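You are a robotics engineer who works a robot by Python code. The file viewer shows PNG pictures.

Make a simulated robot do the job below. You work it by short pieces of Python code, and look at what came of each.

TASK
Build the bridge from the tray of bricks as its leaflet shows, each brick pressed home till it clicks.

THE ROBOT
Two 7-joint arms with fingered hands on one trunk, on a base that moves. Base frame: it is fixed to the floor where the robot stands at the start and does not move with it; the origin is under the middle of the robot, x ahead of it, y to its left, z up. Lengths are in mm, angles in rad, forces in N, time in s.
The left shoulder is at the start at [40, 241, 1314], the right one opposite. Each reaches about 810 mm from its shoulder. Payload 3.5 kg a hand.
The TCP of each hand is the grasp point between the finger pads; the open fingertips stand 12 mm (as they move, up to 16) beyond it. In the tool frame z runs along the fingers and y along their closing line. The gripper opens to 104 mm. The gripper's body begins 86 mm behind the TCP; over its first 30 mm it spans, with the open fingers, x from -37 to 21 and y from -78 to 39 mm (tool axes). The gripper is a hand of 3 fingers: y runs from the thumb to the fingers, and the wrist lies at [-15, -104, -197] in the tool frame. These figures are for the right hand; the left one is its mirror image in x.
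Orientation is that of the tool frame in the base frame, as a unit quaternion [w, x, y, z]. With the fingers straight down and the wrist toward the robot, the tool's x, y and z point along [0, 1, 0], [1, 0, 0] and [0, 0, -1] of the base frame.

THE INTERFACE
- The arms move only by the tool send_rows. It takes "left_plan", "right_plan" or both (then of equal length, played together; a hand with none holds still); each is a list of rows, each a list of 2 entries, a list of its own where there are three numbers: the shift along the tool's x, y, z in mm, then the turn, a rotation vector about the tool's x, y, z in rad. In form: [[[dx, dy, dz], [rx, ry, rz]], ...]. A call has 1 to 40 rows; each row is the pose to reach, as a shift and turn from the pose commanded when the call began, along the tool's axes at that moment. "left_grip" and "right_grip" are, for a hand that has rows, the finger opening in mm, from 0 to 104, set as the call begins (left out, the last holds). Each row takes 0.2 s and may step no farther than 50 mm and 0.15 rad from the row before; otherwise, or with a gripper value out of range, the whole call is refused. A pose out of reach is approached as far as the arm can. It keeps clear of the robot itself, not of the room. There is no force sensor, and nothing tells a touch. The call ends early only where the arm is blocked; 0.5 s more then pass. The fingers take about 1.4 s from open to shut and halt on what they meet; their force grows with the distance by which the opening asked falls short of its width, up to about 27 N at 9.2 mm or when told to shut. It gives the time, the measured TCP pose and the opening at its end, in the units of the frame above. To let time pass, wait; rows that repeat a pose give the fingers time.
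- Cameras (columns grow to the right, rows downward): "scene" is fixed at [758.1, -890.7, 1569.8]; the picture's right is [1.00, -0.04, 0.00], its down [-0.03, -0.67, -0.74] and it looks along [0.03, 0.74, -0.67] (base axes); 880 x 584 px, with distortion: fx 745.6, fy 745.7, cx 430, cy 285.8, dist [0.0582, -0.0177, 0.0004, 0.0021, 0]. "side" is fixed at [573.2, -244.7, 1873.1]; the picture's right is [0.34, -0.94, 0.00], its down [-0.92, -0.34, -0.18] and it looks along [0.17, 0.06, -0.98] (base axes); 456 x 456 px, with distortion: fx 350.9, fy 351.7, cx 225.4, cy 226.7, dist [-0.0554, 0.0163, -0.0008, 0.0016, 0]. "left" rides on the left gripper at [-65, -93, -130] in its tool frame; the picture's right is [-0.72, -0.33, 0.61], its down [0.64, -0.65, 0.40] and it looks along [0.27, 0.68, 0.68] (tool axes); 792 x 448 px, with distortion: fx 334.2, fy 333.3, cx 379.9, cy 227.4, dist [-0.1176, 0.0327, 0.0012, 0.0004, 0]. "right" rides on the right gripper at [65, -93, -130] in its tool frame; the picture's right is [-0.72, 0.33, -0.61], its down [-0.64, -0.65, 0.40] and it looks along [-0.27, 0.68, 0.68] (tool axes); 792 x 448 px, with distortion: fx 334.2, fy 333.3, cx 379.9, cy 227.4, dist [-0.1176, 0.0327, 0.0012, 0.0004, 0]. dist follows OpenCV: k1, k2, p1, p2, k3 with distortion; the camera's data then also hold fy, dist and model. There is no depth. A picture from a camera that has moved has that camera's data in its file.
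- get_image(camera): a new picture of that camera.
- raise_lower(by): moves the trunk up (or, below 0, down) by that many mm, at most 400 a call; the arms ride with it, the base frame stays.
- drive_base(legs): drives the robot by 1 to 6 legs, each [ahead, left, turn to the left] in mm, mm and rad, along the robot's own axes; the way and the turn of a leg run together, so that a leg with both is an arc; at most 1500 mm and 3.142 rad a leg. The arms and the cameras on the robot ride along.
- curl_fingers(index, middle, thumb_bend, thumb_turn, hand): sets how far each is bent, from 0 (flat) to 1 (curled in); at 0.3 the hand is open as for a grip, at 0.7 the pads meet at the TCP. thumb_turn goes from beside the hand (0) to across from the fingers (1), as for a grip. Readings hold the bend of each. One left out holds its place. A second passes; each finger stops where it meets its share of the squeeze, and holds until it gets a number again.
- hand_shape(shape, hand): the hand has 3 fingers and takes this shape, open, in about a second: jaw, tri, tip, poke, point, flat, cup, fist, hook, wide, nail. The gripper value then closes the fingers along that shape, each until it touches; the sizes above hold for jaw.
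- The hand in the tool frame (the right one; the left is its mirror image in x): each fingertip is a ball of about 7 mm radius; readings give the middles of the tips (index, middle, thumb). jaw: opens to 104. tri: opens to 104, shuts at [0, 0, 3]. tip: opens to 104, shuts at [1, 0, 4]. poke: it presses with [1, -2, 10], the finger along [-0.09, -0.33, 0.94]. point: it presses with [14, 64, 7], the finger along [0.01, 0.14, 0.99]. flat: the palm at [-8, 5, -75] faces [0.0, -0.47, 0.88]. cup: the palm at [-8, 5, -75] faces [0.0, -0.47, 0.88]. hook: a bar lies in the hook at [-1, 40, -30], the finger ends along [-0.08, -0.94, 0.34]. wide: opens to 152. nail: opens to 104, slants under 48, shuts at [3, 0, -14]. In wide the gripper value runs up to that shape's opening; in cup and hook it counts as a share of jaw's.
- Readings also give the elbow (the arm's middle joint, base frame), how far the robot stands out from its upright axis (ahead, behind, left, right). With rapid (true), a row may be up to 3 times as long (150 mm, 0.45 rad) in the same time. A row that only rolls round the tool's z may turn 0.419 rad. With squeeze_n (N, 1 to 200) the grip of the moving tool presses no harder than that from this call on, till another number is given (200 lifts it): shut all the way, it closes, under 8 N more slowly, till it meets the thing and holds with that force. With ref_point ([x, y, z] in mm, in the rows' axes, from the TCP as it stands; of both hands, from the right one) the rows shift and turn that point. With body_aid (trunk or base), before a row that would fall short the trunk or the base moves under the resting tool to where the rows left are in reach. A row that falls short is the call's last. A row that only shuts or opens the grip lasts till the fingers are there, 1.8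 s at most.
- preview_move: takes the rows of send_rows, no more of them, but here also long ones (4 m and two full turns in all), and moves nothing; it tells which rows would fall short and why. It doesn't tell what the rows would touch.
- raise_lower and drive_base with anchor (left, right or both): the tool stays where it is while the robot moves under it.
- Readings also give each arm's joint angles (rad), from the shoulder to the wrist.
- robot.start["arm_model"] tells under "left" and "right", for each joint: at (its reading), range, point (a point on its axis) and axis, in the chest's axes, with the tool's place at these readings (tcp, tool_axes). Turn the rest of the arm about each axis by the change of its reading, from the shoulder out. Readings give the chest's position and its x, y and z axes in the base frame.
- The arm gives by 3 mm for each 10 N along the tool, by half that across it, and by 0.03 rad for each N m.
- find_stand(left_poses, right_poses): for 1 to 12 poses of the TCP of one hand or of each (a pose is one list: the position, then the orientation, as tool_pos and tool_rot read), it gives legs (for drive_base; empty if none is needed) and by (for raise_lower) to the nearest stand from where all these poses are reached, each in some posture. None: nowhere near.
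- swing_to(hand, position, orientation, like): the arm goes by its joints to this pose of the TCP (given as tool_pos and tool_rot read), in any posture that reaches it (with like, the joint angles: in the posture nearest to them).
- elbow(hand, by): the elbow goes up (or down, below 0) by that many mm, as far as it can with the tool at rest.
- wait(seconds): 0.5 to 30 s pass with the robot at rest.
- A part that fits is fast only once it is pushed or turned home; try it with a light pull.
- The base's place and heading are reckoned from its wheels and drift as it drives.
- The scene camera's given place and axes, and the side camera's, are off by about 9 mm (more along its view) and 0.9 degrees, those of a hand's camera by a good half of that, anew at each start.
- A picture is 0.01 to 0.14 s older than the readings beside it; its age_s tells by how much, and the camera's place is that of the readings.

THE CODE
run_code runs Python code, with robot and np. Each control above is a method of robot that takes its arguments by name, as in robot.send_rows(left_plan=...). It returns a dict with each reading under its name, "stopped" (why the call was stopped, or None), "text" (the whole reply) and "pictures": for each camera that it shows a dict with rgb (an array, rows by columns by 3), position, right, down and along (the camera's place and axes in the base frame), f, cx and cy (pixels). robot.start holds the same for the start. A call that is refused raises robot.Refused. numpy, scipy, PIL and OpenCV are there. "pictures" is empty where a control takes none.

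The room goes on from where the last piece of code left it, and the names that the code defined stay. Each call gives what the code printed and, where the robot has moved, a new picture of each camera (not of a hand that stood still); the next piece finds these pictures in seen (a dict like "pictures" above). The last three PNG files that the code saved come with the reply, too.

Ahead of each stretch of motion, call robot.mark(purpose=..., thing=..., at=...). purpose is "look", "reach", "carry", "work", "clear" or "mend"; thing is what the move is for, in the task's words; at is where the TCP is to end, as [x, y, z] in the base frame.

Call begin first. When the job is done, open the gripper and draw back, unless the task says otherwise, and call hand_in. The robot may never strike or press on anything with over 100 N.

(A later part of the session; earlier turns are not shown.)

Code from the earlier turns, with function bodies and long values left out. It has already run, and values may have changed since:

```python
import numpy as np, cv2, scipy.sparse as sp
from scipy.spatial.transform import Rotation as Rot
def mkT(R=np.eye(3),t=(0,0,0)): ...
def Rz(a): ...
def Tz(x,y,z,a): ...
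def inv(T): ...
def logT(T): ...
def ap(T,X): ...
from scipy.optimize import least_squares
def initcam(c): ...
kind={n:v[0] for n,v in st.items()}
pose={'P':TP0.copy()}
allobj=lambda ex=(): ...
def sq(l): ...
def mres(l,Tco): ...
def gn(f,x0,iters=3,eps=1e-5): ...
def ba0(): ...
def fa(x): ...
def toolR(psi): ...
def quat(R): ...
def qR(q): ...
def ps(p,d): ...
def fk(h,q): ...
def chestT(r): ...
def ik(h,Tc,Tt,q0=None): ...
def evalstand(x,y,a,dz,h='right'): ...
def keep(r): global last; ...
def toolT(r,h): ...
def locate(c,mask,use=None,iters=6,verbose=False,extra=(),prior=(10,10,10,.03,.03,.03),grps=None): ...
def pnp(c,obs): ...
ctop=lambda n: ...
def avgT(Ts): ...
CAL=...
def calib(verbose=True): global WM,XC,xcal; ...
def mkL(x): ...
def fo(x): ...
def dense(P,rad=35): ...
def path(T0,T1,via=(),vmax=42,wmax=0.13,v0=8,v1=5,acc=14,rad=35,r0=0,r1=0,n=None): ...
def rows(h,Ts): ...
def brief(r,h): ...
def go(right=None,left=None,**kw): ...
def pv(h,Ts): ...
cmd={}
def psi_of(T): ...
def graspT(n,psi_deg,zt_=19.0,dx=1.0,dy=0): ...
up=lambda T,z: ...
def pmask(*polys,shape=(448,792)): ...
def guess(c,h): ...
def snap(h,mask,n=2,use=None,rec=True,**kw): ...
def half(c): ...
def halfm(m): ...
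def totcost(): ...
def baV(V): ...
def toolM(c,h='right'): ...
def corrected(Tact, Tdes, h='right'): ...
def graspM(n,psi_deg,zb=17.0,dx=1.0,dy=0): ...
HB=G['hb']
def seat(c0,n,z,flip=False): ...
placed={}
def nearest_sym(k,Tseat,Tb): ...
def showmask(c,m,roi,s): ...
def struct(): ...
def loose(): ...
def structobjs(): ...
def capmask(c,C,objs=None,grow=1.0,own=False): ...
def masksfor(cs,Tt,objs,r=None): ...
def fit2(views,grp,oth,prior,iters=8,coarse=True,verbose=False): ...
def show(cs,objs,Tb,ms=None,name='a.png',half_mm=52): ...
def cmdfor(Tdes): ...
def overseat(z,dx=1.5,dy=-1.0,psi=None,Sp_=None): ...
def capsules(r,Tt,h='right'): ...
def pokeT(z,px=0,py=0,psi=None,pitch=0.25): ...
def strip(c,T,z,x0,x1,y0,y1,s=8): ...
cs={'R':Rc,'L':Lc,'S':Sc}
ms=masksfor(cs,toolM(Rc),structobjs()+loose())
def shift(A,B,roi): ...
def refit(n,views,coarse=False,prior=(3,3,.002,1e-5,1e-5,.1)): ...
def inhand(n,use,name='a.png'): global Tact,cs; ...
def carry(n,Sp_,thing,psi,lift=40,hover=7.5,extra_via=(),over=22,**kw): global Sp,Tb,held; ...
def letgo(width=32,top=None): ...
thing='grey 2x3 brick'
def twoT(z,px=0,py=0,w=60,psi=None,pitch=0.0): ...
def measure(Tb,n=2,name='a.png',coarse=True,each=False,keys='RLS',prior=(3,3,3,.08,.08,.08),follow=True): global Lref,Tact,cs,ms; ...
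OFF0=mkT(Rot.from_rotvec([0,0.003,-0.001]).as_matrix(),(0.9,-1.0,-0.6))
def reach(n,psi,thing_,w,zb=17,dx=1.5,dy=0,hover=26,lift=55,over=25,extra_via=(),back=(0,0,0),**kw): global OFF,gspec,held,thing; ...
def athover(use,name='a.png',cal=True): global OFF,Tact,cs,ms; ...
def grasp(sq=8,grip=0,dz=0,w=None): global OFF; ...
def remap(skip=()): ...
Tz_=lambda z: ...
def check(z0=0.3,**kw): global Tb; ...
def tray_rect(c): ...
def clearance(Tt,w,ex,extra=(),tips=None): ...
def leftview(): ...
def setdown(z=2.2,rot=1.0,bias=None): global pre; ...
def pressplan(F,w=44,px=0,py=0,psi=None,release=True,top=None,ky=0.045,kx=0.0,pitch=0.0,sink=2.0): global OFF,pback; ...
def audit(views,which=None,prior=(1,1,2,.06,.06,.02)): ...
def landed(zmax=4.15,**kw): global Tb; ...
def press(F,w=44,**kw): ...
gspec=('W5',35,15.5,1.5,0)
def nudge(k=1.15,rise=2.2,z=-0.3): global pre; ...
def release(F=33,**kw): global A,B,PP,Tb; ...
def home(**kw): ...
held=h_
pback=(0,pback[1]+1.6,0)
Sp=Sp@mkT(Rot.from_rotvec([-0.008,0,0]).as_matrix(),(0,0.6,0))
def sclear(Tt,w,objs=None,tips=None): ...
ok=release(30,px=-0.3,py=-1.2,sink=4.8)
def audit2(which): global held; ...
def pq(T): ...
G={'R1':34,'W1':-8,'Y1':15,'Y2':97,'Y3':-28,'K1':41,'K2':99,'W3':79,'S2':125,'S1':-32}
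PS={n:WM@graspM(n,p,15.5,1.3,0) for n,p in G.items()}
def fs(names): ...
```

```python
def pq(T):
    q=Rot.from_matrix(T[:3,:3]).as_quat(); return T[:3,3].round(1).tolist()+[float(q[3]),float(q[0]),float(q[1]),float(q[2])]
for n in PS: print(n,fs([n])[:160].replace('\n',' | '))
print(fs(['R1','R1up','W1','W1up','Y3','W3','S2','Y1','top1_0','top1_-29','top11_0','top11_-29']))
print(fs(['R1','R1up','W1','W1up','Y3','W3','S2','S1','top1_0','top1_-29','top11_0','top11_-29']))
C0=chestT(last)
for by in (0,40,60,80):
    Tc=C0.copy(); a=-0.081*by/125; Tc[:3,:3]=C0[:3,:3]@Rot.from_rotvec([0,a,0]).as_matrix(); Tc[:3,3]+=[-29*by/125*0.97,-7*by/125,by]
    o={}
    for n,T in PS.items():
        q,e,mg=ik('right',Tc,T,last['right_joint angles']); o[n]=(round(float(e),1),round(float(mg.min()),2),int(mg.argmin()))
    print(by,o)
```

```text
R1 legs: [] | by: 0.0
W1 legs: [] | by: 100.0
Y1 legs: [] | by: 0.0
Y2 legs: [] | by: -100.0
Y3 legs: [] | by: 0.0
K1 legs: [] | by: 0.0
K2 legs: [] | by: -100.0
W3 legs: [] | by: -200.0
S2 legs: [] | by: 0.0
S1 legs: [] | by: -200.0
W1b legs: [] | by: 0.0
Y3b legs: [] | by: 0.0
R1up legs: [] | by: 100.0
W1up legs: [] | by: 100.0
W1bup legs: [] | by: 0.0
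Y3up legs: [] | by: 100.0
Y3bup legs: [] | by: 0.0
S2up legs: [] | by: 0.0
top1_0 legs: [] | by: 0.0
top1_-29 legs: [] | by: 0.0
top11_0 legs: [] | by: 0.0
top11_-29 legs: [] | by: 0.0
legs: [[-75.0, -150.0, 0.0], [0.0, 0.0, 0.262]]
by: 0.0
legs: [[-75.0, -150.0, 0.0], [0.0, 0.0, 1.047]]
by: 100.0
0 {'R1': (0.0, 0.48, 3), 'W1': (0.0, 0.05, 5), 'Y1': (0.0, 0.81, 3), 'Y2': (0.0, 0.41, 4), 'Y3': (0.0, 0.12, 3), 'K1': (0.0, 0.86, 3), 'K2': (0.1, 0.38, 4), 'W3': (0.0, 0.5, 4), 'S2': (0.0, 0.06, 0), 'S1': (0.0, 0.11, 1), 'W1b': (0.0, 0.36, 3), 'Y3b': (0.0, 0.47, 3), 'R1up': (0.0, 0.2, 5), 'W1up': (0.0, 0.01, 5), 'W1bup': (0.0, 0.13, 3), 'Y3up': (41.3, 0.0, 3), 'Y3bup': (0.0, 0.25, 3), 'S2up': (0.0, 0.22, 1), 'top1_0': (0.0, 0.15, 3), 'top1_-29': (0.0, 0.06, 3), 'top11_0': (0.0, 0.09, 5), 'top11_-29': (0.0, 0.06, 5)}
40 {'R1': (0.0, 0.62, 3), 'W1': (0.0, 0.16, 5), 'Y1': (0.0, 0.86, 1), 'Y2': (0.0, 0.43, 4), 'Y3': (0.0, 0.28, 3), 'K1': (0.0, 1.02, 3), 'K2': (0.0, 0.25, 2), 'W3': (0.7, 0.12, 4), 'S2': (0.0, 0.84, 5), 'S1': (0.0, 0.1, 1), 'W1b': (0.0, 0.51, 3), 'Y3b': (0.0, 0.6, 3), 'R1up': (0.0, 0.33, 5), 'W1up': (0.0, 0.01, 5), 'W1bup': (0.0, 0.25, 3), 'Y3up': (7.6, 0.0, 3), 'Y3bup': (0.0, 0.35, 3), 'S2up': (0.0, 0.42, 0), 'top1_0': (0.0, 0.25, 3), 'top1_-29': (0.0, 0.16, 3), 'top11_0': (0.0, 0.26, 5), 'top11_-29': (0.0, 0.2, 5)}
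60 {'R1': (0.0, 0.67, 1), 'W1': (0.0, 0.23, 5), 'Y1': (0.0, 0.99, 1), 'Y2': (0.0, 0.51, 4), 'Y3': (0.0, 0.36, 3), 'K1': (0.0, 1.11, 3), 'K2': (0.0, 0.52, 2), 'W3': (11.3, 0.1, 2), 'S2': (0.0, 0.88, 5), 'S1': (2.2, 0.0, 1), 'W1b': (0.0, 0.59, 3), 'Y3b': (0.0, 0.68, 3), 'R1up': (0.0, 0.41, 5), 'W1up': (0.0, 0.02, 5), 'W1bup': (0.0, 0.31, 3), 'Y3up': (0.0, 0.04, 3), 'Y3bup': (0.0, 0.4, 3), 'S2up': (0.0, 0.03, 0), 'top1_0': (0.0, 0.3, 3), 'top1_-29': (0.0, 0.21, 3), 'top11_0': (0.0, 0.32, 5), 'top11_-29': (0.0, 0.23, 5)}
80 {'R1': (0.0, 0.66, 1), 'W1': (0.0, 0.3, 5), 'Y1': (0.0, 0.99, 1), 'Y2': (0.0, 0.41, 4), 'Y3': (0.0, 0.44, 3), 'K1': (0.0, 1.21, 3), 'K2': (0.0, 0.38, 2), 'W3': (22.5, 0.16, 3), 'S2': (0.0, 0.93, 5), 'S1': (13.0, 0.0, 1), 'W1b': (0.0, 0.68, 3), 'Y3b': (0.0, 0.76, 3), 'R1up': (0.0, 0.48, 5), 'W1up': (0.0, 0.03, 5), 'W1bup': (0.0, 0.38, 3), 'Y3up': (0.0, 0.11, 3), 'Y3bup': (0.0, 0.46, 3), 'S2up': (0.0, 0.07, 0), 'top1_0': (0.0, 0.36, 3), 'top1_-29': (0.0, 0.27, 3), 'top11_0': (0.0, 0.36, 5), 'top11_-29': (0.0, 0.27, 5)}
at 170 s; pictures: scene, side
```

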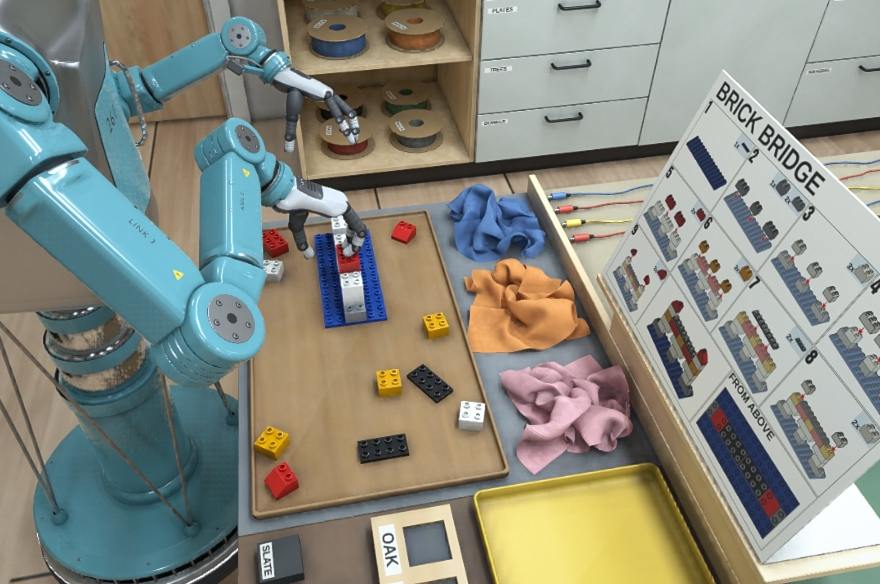

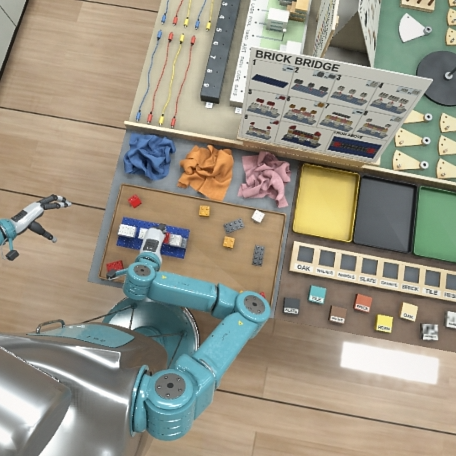

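```python
import re,json
def truecmd(h='right',N=14):
    rng=np.random.default_rng(0); tips=np.array(last[h+'_fingertips']); A=[];B=[]
    for i in range(N):
        d=rng.uniform(-120,120,3); d[2]=-abs(d[2])*0.5
        t=robot.preview_move(**{h+'_plan':[[d.tolist(),[0,0,0]]]})['text']
        m=re.search(r'\(base frame\): (\[\[.*\]\])',t)
        if not m or not t.startswith('every'): continue
        B+=json.loads(m.group(1)); A+=(tips+d).tolist()
    A=np.array(A);B=np.array(B)
    f=lambda x:(ap(cmd[h]@mkT(Rot.from_rotvec(x[3:]).as_matrix(),x[:3]),A)-B).ravel()
    s=least_squares(f,np.zeros(6)); print(h,len(A)//3,'true-mine (tool)',s.x[:3].round(2),s.x[3:].round(4),'rms',np.sqrt(np.mean(s.fun**2)).round(2))
    return cmd[h]@mkT(Rot.from_rotvec(s.x[3:]).as_matrix(),s.x[:3])
t_=truecmd(); t_=truecmd('left')
```

```text
right 13 true-mine (tool) [ 0.88 -1.16  0.08] [ 0.0036 -0.0002  0.0018] rms 0.47
left 14 true-mine (tool) [-0.05 -0.45  0.4 ] [0.0025 0.0006 0.0009] rms 0.36
at 170 s; pictures: scene, side
```

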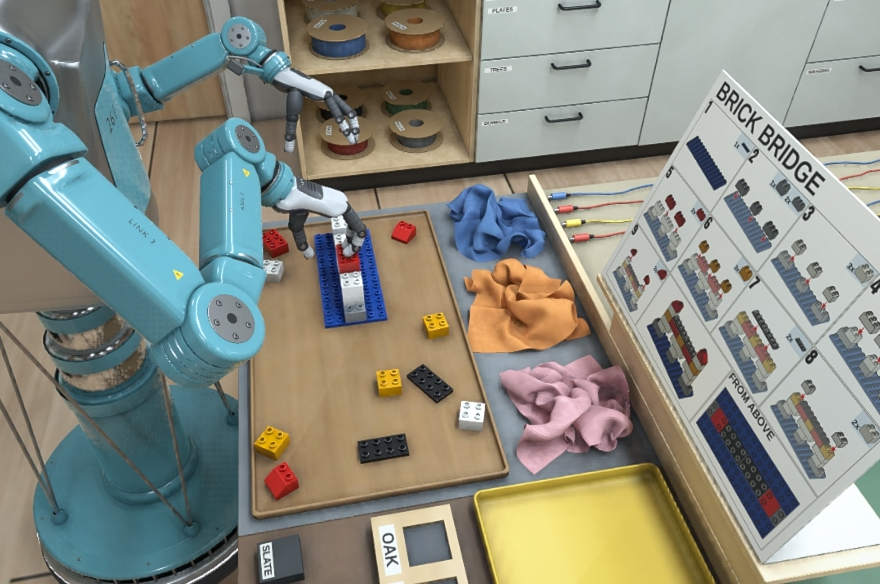

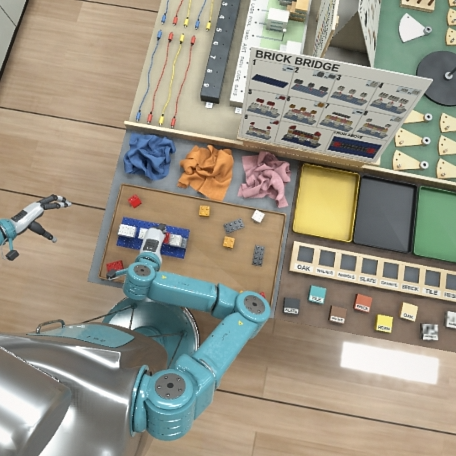

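```python
Eh={h:truecmd(h,30)@inv(cmd[h]) for h in ('right','left')}
robot.mark(purpose='reach',thing='red 2x3 brick',at=cmdfor(graspM(*gspec))[:3,3].round().tolist())
r=keep(robot.raise_lower(by=60)); print(r['text'][:900])
for h in ('right','left'):
    cmd[h]=up(cmd[h],60); t_=truecmd(h,30); print(h,logT(inv(cmd[h])@inv(Eh[h])@t_).round(4),'read',logT(inv(cmd[h])@toolT(last,h)).round(4))
print(chestT(last).round(3))
```

```text
right 24 true-mine (tool) [ 0.83 -1.18  0.04] [ 0.0035 -0.0011  0.002 ] rms 0.47
left 30 true-mine (tool) [-0.01 -0.42  0.5 ] [0.0021 0.0002 0.0012] rms 0.37
t: 171.1
left_tool_pos: [589.3, 291.5, 893.9]
left_tool_rot: [0.224, 0.698, 0.669, -0.12]
left_grip_width: 103.8
left_shape: jaw
left_bend: [0.3, 0.3, 0.3, 0.97]
left_fingertips: [[-6.0, 57.9, 2.5], [11.2, 58.6, 4.0], [-0.1, -59.6, 2.2]]
left_joint angles: [0.002, 0.614, -0.086, 2.037, 0.997, -0.962, 0.161]
left_elbow: [186.5, 409.6, 998.8]
right_tool_pos: [626.5, -15.1, 889.9]
right_tool_rot: [0.001, 0.642, 0.767, 0.001]
right_grip_width: 44.1
right_shape: jaw
right_bend: [0.53, 0.53, 0.52, 1.0]
right_fingertips: [[6.3, 29.6, 5.1], [-10.7, 28.8, 4.2], [0.0, -30.4, 3.2]]
right_joint angles: [0.342, 0.349, -0.805, 2.213, -0.082, -1.717, 0.892]
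right_elbow: [433.9, -283.7, 973.0]
trunk travel left (down, up): [-345.0, 410.0]
robot x, y, heading: [220.9, 0.1, 0.227]
stands out: [504.0, 240.0, 484.0, 394.0]
chest position: [254.1, 3.8, 1250.7]
chest axes: [[0.9698, 0.2246, -0.0948], [-0.2256
right 27 true-mine (tool) [ 0.57 -1.48 -0.21] [ 0.0015 -0.0003  0.0018] rms 0.37
right [-0.3307 -0.5018 -0.2387 -0.002   0.0007 -0.0001] read [ 0.7591 -0.5374 -0.6821 -0.001   0.0022 -0.0001]
left 30 true-mine (tool) [-0.01 -0.44  0.5 ] [ 0.0023 -0.0001  0.0011] rms 0.37
left [ 0.0234 -0.0916 -0.0269  0.0002 -0.0002 -0.0001] read [ 0.0195 -0.859   1.1008  0.0015 -0.0022  0.001 ]
[[   0.97    -0.226    0.092  254.1  ]
 [   0.225    0.974    0.021    3.8  ]
 [  -0.095    0.       0.996 1250.7  ]
 [   0.       0.       0.       1.   ]]
at 171 s; pictures: scene, right, left, side
```

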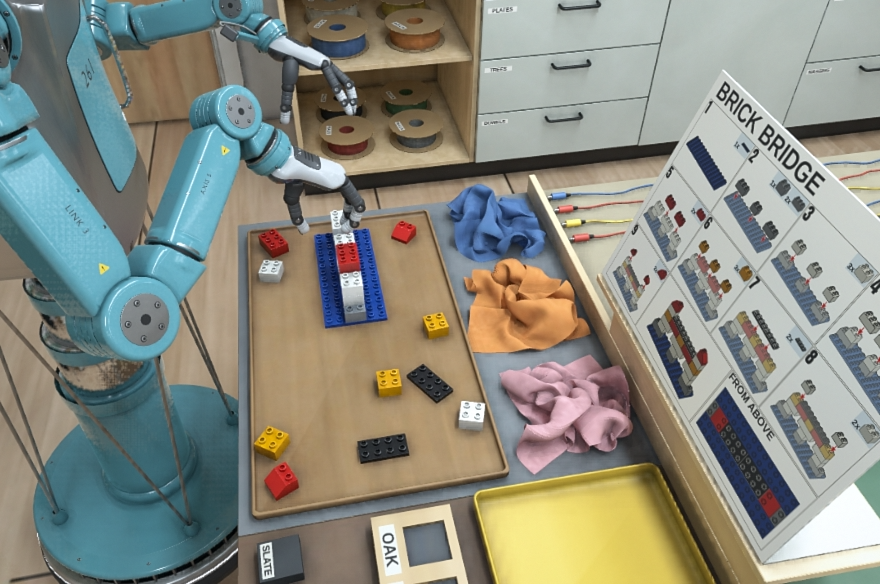

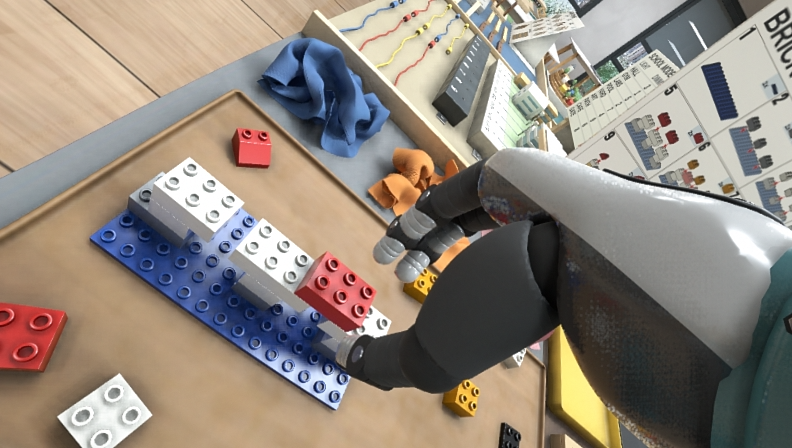

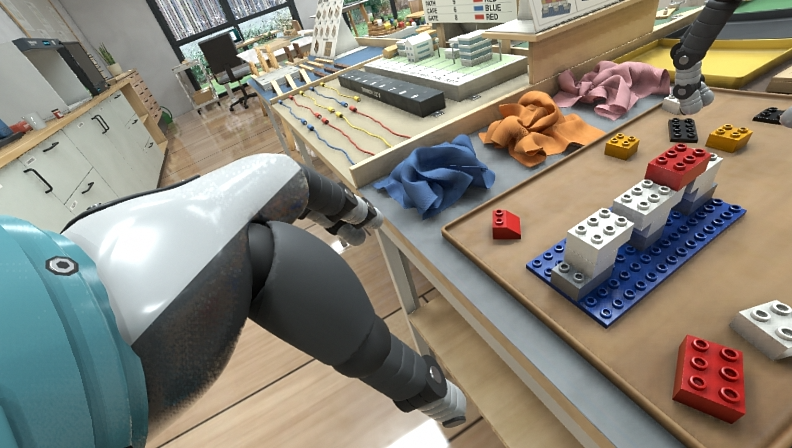

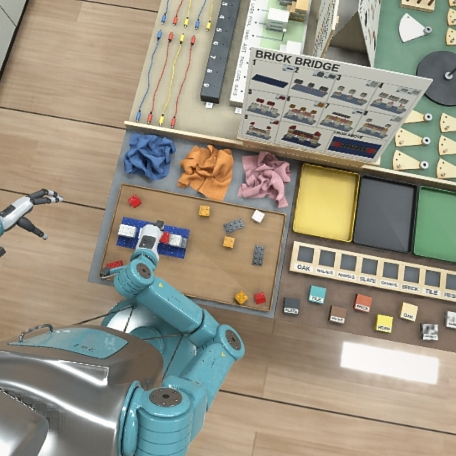

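```python
r=reach('R1',34,'red 2x3 brick',41,zb=15.8,dx=1.3,dy=1.5,lift=0.5,over=22)
if r:
    athover(['P','R1','W1','S1'])
    print(clearance(graspM(*gspec),41,['R1','P']),sclear(graspM(*gspec),41))
```

```text
8 every row is in reach
right t 173.1 stop None pos [519.5, 106.8, 788.0] read-cmd(tool) [ 0.8  1.7 -0.9] [0.    0.004 0.006] grip 40.9 tips [[6.1, 27.5, 4.4], [-11.1, 28.9, 4.1], [0.1, -27.9, 3.1]] q [0.284, 0.194, -1.176, 1.892, -0.225, -1.34, 0.845]
Traceback (most recent call last):
  File "code113", line 3, in <module>
    athover(['P','R1','W1','S1'])
    ~~~~~~~^^^^^^^^^^^^^^^^^^^^^^
  File "code49", line 48, in athover
    ms=masksfor(cs,toolM(cs['R']),structobjs()+loose())
  File "code29", line 33, in masksfor
    o[k]=capmask(c,C,objs,own=(k=='R'))
         ~~~~~~~^^^^^^^^^^^^^^^^^^^^^^^
  File "code29", line 26, in capmask
    h,w=m.shape; Z=render(c,objs,(0,0,w,h),1)[0]*nr; m&=Dm<Z+1.0
                   ~~~~~~^^^^^^^^^^^^^^^^^^^^
KeyError: 'hp'
at 173 s; pictures: scene, right, side
```

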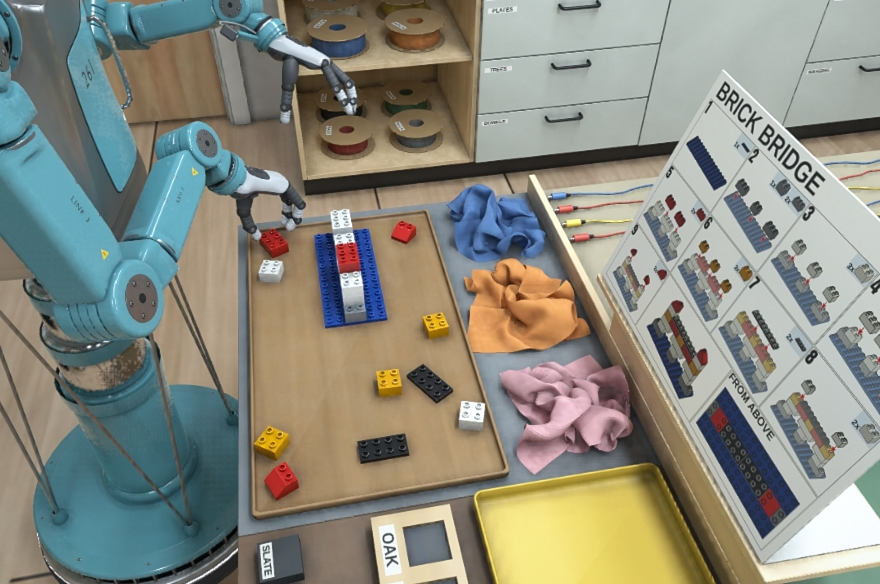

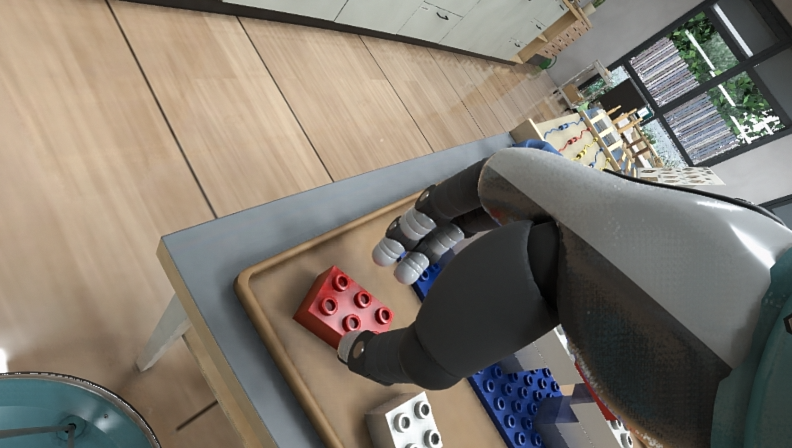

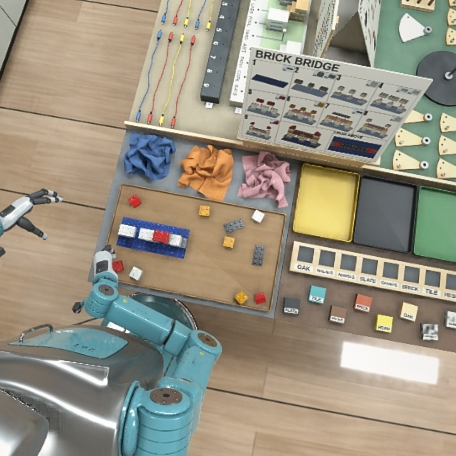

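```python
import linecache
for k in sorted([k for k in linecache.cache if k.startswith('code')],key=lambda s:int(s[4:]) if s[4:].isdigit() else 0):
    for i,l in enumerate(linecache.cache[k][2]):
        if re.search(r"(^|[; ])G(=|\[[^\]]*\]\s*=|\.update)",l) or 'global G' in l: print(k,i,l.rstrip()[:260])
import types
used=set()
def names(co):
    import dis
    s={i.argval for i in dis.get_instructions(co) if i.opname=='LOAD_GLOBAL'}
    for c in co.co_consts:
        if isinstance(c,types.CodeType): s|=names(c)
    return s
for k,v in list(globals().items()):
    if isinstance(v,types.FunctionType) and v.__code__.co_filename.startswith('code'): used|=names(v.__code__)
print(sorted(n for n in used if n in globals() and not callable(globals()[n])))
```

```text
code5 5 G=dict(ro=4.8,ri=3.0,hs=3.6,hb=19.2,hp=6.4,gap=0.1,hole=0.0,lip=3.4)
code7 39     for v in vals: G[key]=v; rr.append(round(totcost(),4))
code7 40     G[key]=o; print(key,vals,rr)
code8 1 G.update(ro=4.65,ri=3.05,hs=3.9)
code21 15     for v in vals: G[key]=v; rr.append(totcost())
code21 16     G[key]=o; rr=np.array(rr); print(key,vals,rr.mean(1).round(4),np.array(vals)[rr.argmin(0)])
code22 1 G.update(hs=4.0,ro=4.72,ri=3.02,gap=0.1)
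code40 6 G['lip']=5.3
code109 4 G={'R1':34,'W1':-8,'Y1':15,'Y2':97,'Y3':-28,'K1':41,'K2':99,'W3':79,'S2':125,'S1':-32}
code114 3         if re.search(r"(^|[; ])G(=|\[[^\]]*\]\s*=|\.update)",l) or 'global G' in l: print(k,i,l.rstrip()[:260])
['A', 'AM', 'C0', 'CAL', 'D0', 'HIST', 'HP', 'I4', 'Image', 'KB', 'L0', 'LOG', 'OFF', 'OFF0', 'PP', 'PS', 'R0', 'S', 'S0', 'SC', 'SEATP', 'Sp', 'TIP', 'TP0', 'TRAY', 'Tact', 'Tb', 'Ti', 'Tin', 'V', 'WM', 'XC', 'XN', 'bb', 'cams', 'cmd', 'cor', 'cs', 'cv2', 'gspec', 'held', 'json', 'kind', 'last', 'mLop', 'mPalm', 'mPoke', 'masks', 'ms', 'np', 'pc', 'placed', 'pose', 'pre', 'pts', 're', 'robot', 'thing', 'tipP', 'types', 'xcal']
at 173 s; pictures: none, as the robot has not moved
```

```python
G=dict(ro=4.72,ri=3.02,hs=4.0,hb=19.2,hp=6.4,gap=0.1,hole=0.0,lip=5.3)
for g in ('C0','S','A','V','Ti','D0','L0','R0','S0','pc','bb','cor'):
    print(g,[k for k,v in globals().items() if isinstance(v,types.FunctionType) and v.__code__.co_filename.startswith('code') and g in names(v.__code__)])
athover(['P','R1','W1'])
print(clearance(graspM(*gspec),41,['R1','P']),sclear(graspM(*gspec),41))
```

```text
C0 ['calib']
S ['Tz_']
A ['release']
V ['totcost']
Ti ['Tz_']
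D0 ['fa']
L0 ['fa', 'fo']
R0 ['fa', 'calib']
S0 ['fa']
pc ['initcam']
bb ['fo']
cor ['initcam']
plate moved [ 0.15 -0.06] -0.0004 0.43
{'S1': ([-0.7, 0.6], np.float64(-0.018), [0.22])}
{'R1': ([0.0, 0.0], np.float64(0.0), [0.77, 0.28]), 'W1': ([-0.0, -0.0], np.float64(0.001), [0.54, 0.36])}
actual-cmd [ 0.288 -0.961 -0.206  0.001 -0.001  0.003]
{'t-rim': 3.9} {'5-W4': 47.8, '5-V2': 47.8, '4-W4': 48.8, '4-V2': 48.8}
at 173 s; pictures: a.png
```

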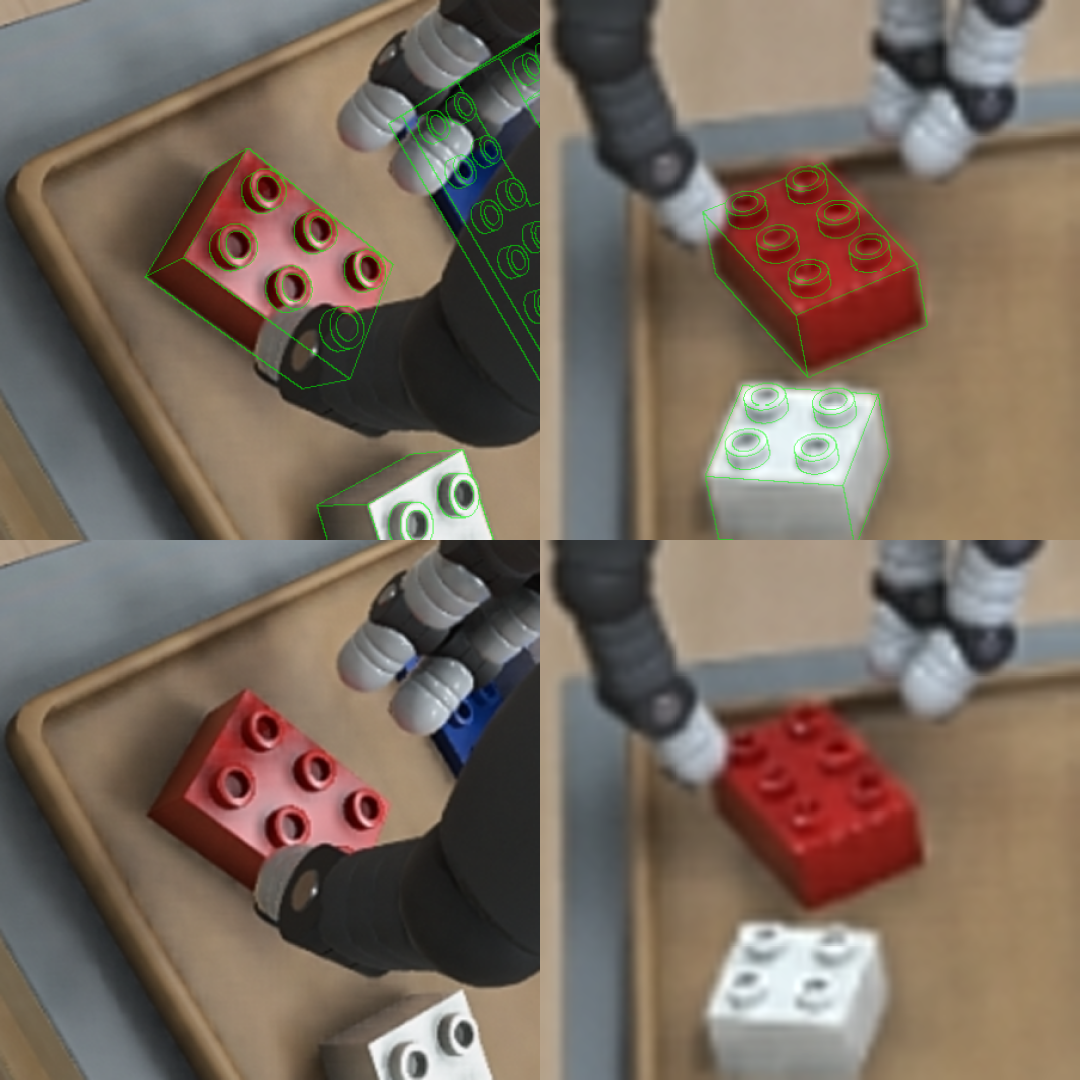

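```python
gspec=('R1',34,15.8,1.3,0.7)
r=grasp(sq=200,grip=24)
Tb,Tin=inhand('R1',['P','W1'])
```

```text
right t 174.1 stop None pos [514.7, 105.6, 761.0] read-cmd(tool) [ 2.6 -1.9 -0.1] [ 0.     0.004 -0.001] grip 40.9 tips [[6.1, 27.5, 4.4], [-11.1, 28.9, 4.1], [0.1, -27.9, 3.1]] q [0.262, 0.195, -1.183, 1.812, -0.255, -1.255, 0.873]
right t 175.5 stop None pos [514.9, 105.8, 761.3] read-cmd(tool) [ 2.6 -1.6 -0.4] [ 0.     0.004 -0.001] grip 27.8 tips [[7.3, 20.3, 4.6], [-10.4, 20.9, 2.9], [0.3, -21.2, 3.3]] q [0.264, 0.195, -1.183, 1.812, -0.255, -1.255, 0.873]
actual-cmd [ 0.87  -2.603 -0.002  0.001 -0.    -0.002] brick moved [-0.35   1.468  0.627  0.017  0.004  0.032]
brick in tool [-1.88 -0.52 14.37] up [ 0.001  0.016 -1.   ] yaw -0.031 [0.56, 0.37]
at 175 s; pictures: scene, right, side, a.png
```

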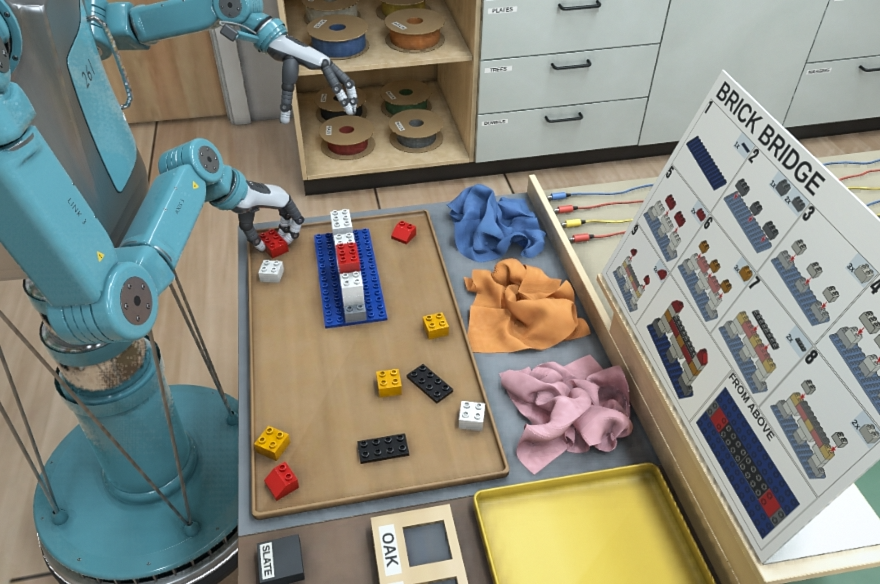

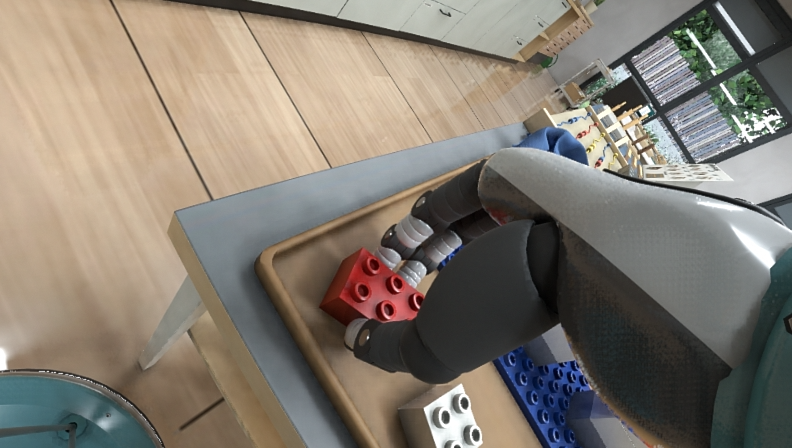

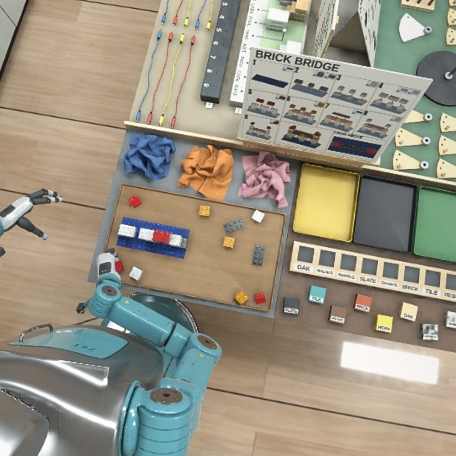

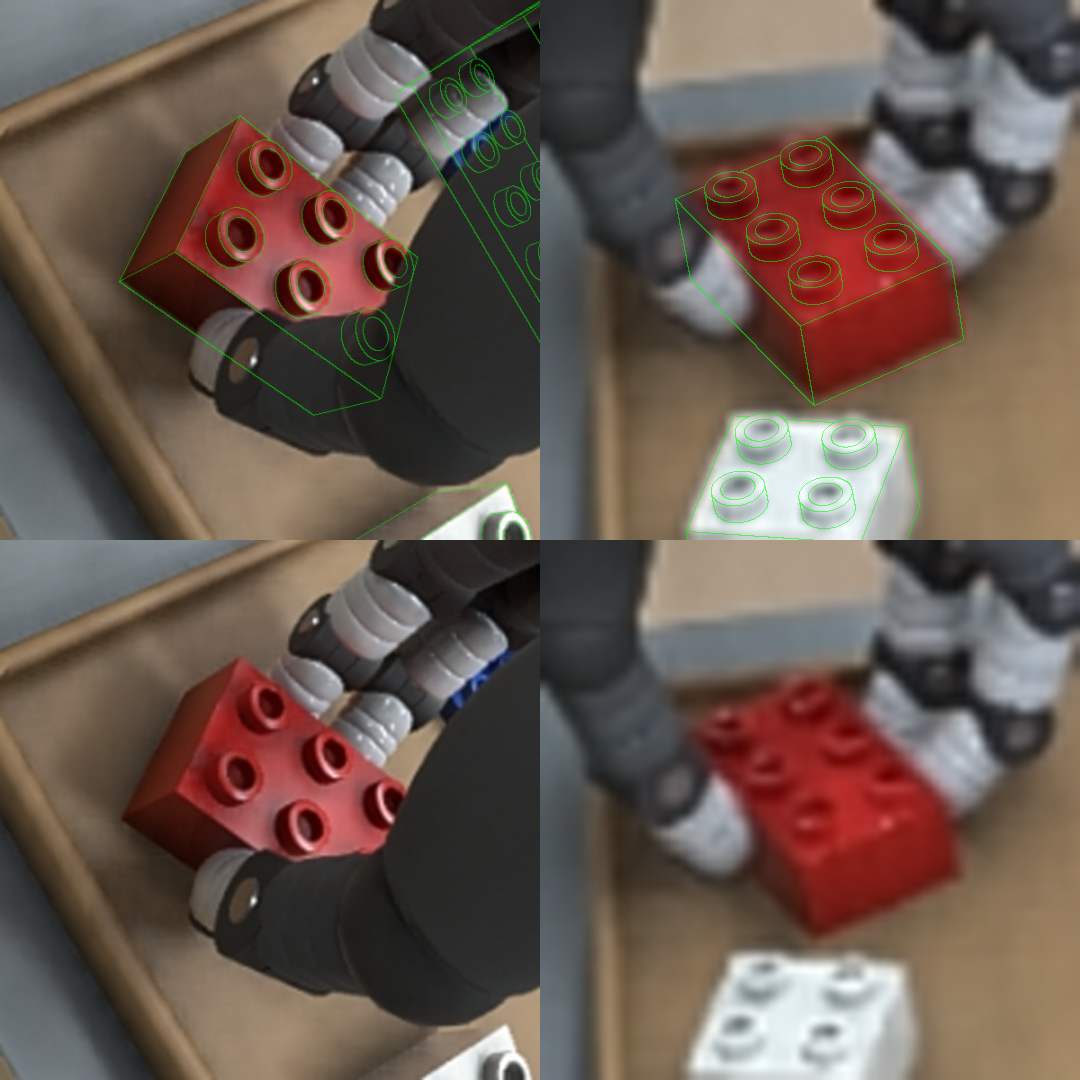

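```python
def carry(n,Sp_,thing,psi,lift=40,hover=7.5,extra_via=(),over=22,**kw):
    global held,Sp,Tb
    Tb_want=mkT(toolR(np.radians(psi)))@Tin
    Sl=nearest_sym(kind[n],pose['P']@Sp_,Tb_want)
    T1=cmdfor(up(Sl,hover)@inv(Tin)); p0=cmd['right'][:3,3]
    pl=path(cmd['right'],T1,via=[p0+[0,0,lift],*extra_via,T1[:3,3]+[0,0,over]],r0=18,r1=8,**kw)
    t=robot.preview_move(right_plan=rows('right',pl))['text']; print('psi',np.degrees(psi_of(T1)).round(1),'rows',len(pl),t.split('\n')[0])
    if not t.startswith('every row'): return None
    held=n; pose.pop(n,None); Sp=inv(pose['P'])@Sl
    robot.mark(purpose='carry',thing=thing,at=up(T1,3-hover)[:3,3].round().tolist())
    r=go(pl); Tb=up(Sl,hover); return r
OFF=mkT(OFF0[:3,:3],(0.5,-1.7,0.2))
r=carry('R1',seat(8,3,3*HB)@Tz(0,-0.1,0,0),thing,8,lift=45,hover=8,over=28,v1=3,extra_via=[np.array([560,94,858.])])
if r: Tb=measure(Tb)
```

```text
psi 7.6 rows 8 every row is in reach
right t 177.4 stop None pos [642.1, 68.5, 833.2] read-cmd(tool) [ 0.8 -1.2 -0.4] [-0.003  0.001 -0.002] grip 26.8 tips [[7.1, 18.7, 4.3], [-10.7, 21.5, 4.4], [0.7, -22.5, 2.7]] q [0.382, 0.105, -0.899, 1.812, -0.264, -1.541, 0.976]
plate moved [-0.02 -0.04] -0.0 cost 0.41
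actual-cmd (tool) [ 0.66 -0.93 -1.74] [-0.0027  0.0025  0.0003]
brick vs seat [-0.38 -0.6   9.11] [-0.01   0.005 -0.   ] sd [0.08 0.09 0.07] cost [0.59, 0.57, 0.42]
brick in tool [-2.43 -0.66 15.22] up [ 0.005  0.008 -1.   ] yaw -0.032
at 177 s; pictures: scene, right, side, a.png
```

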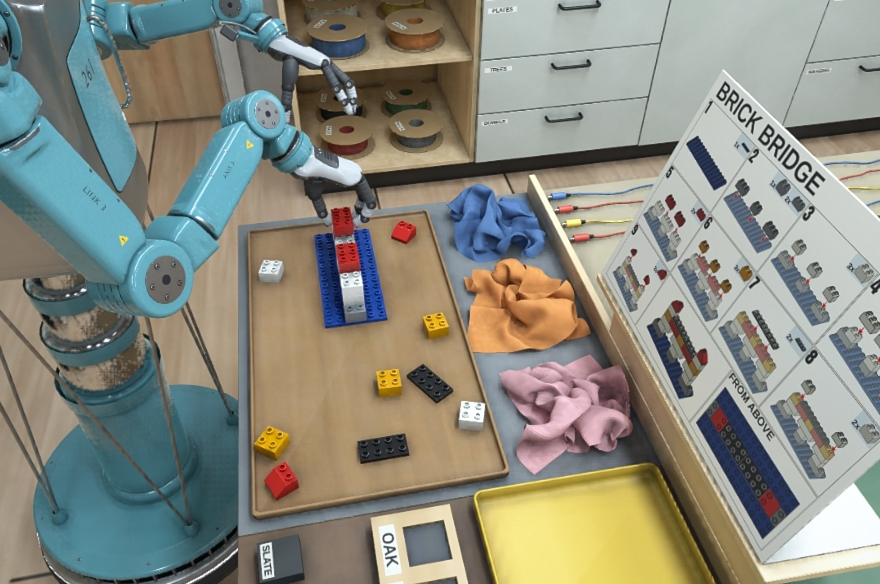

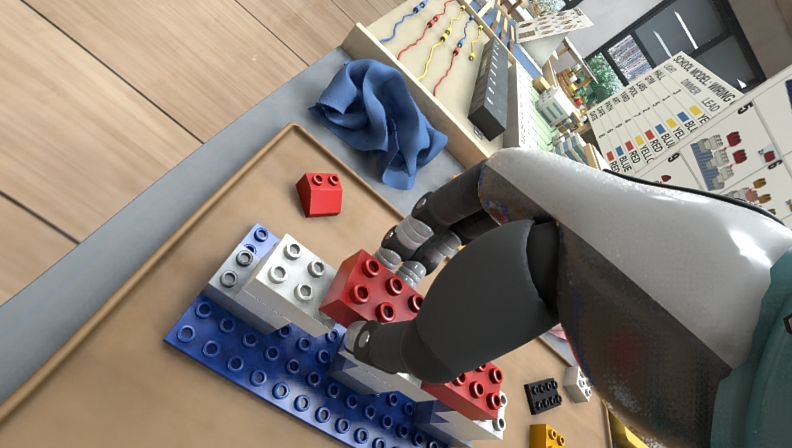

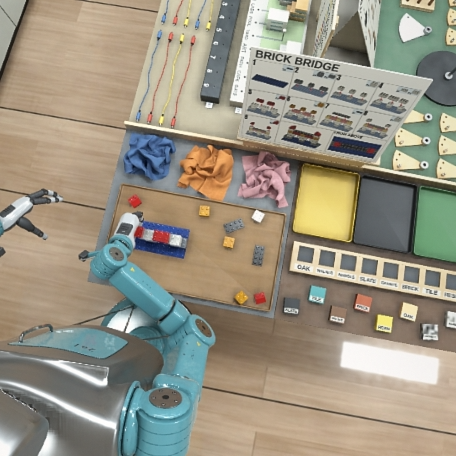

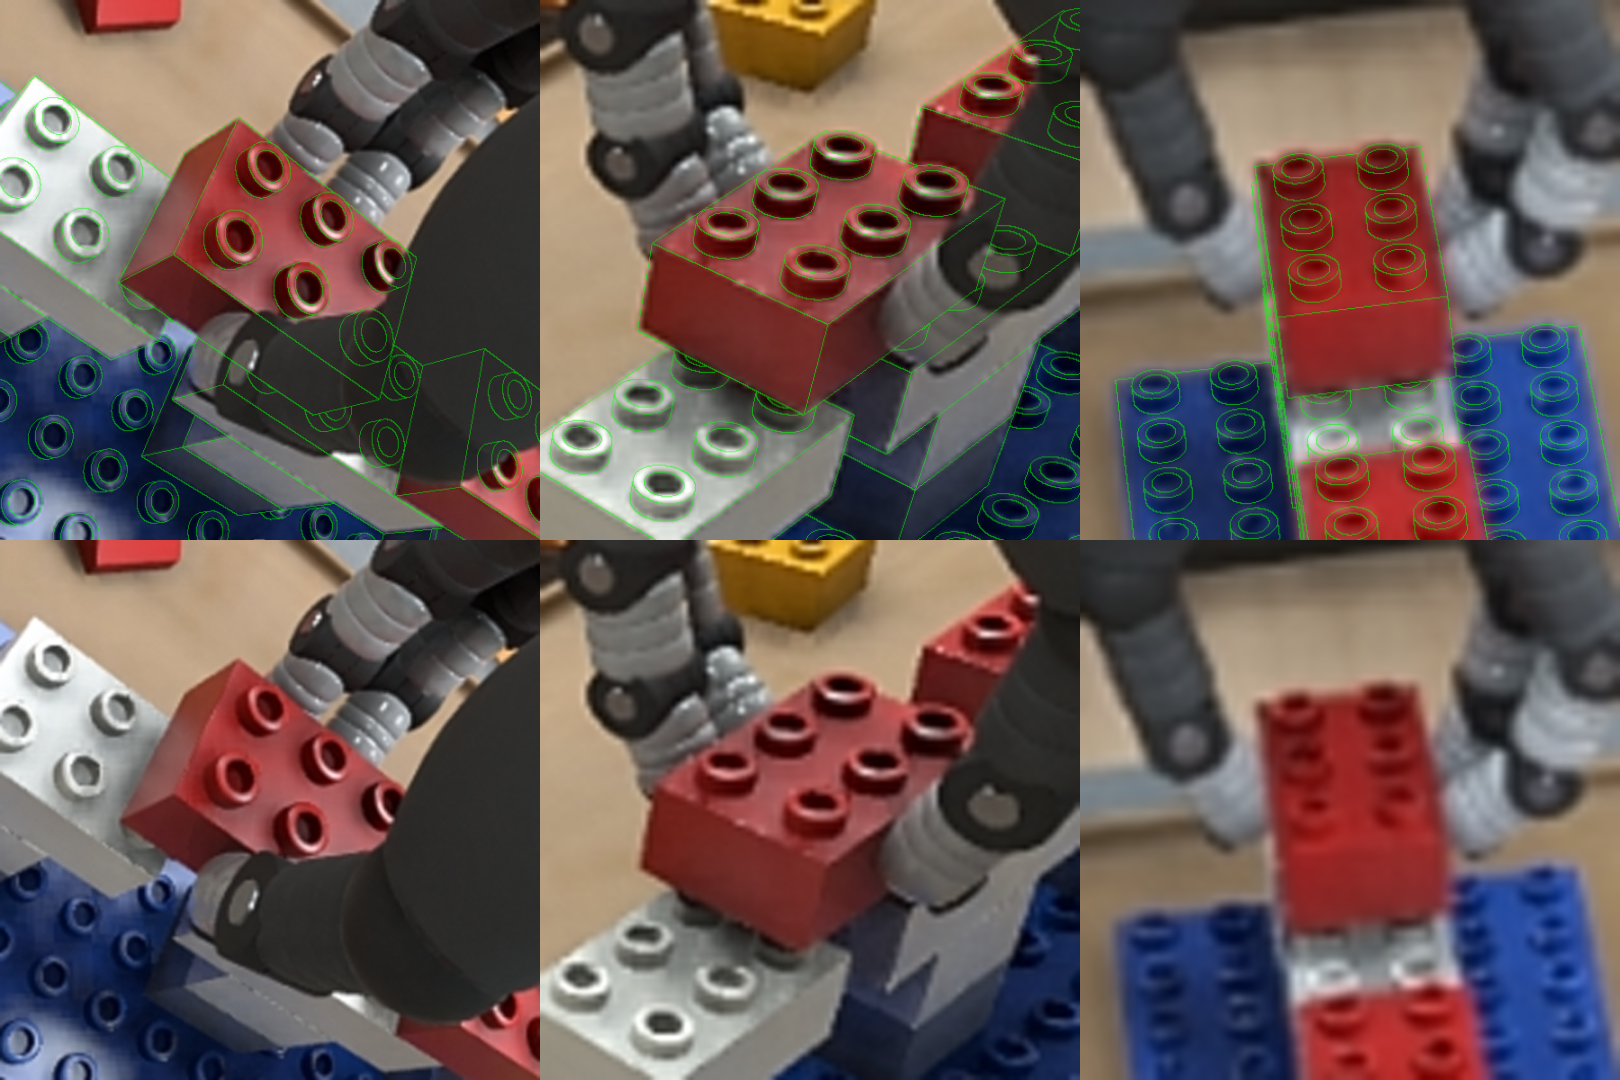

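```python
r=setdown(z=0.3,bias=(0.0,-0.2,0.6)); ok=landed(); print(ok)
```

```text
bias [ 0.  -0.2  0.6]
right t 178.3 stop None pos [642.4, 67.6, 828.7] read-cmd(tool) [-0.4 -0.7 -4.1] [-0.006  0.003 -0.002] grip 27.0 tips [[7.1, 18.7, 4.3], [-10.7, 19.3, 3.4], [0.7, -22.5, 2.7]] q [0.38, 0.105, -0.895, 1.796, -0.26, -1.525, 0.979]
plate moved [-0.04 -0.  ] -0.0003 cost 0.41
actual-cmd (tool) [ 0.68 -0.87 -3.16] [-0.008   0.0007 -0.0002]
brick vs seat [-0.15  0.25  3.27] [0.008 0.011 0.   ] sd [0.07 0.09 0.08] cost [0.55, 0.54, 0.46]
brick in tool [-2.58 -1.2  14.27] up [ 0.015  0.021 -1.   ] yaw -0.032
drift [ 0.016  0.06  -1.42  -0.005 -0.002 -0.001]
True
at 178 s; pictures: scene, right, side, a.png
```

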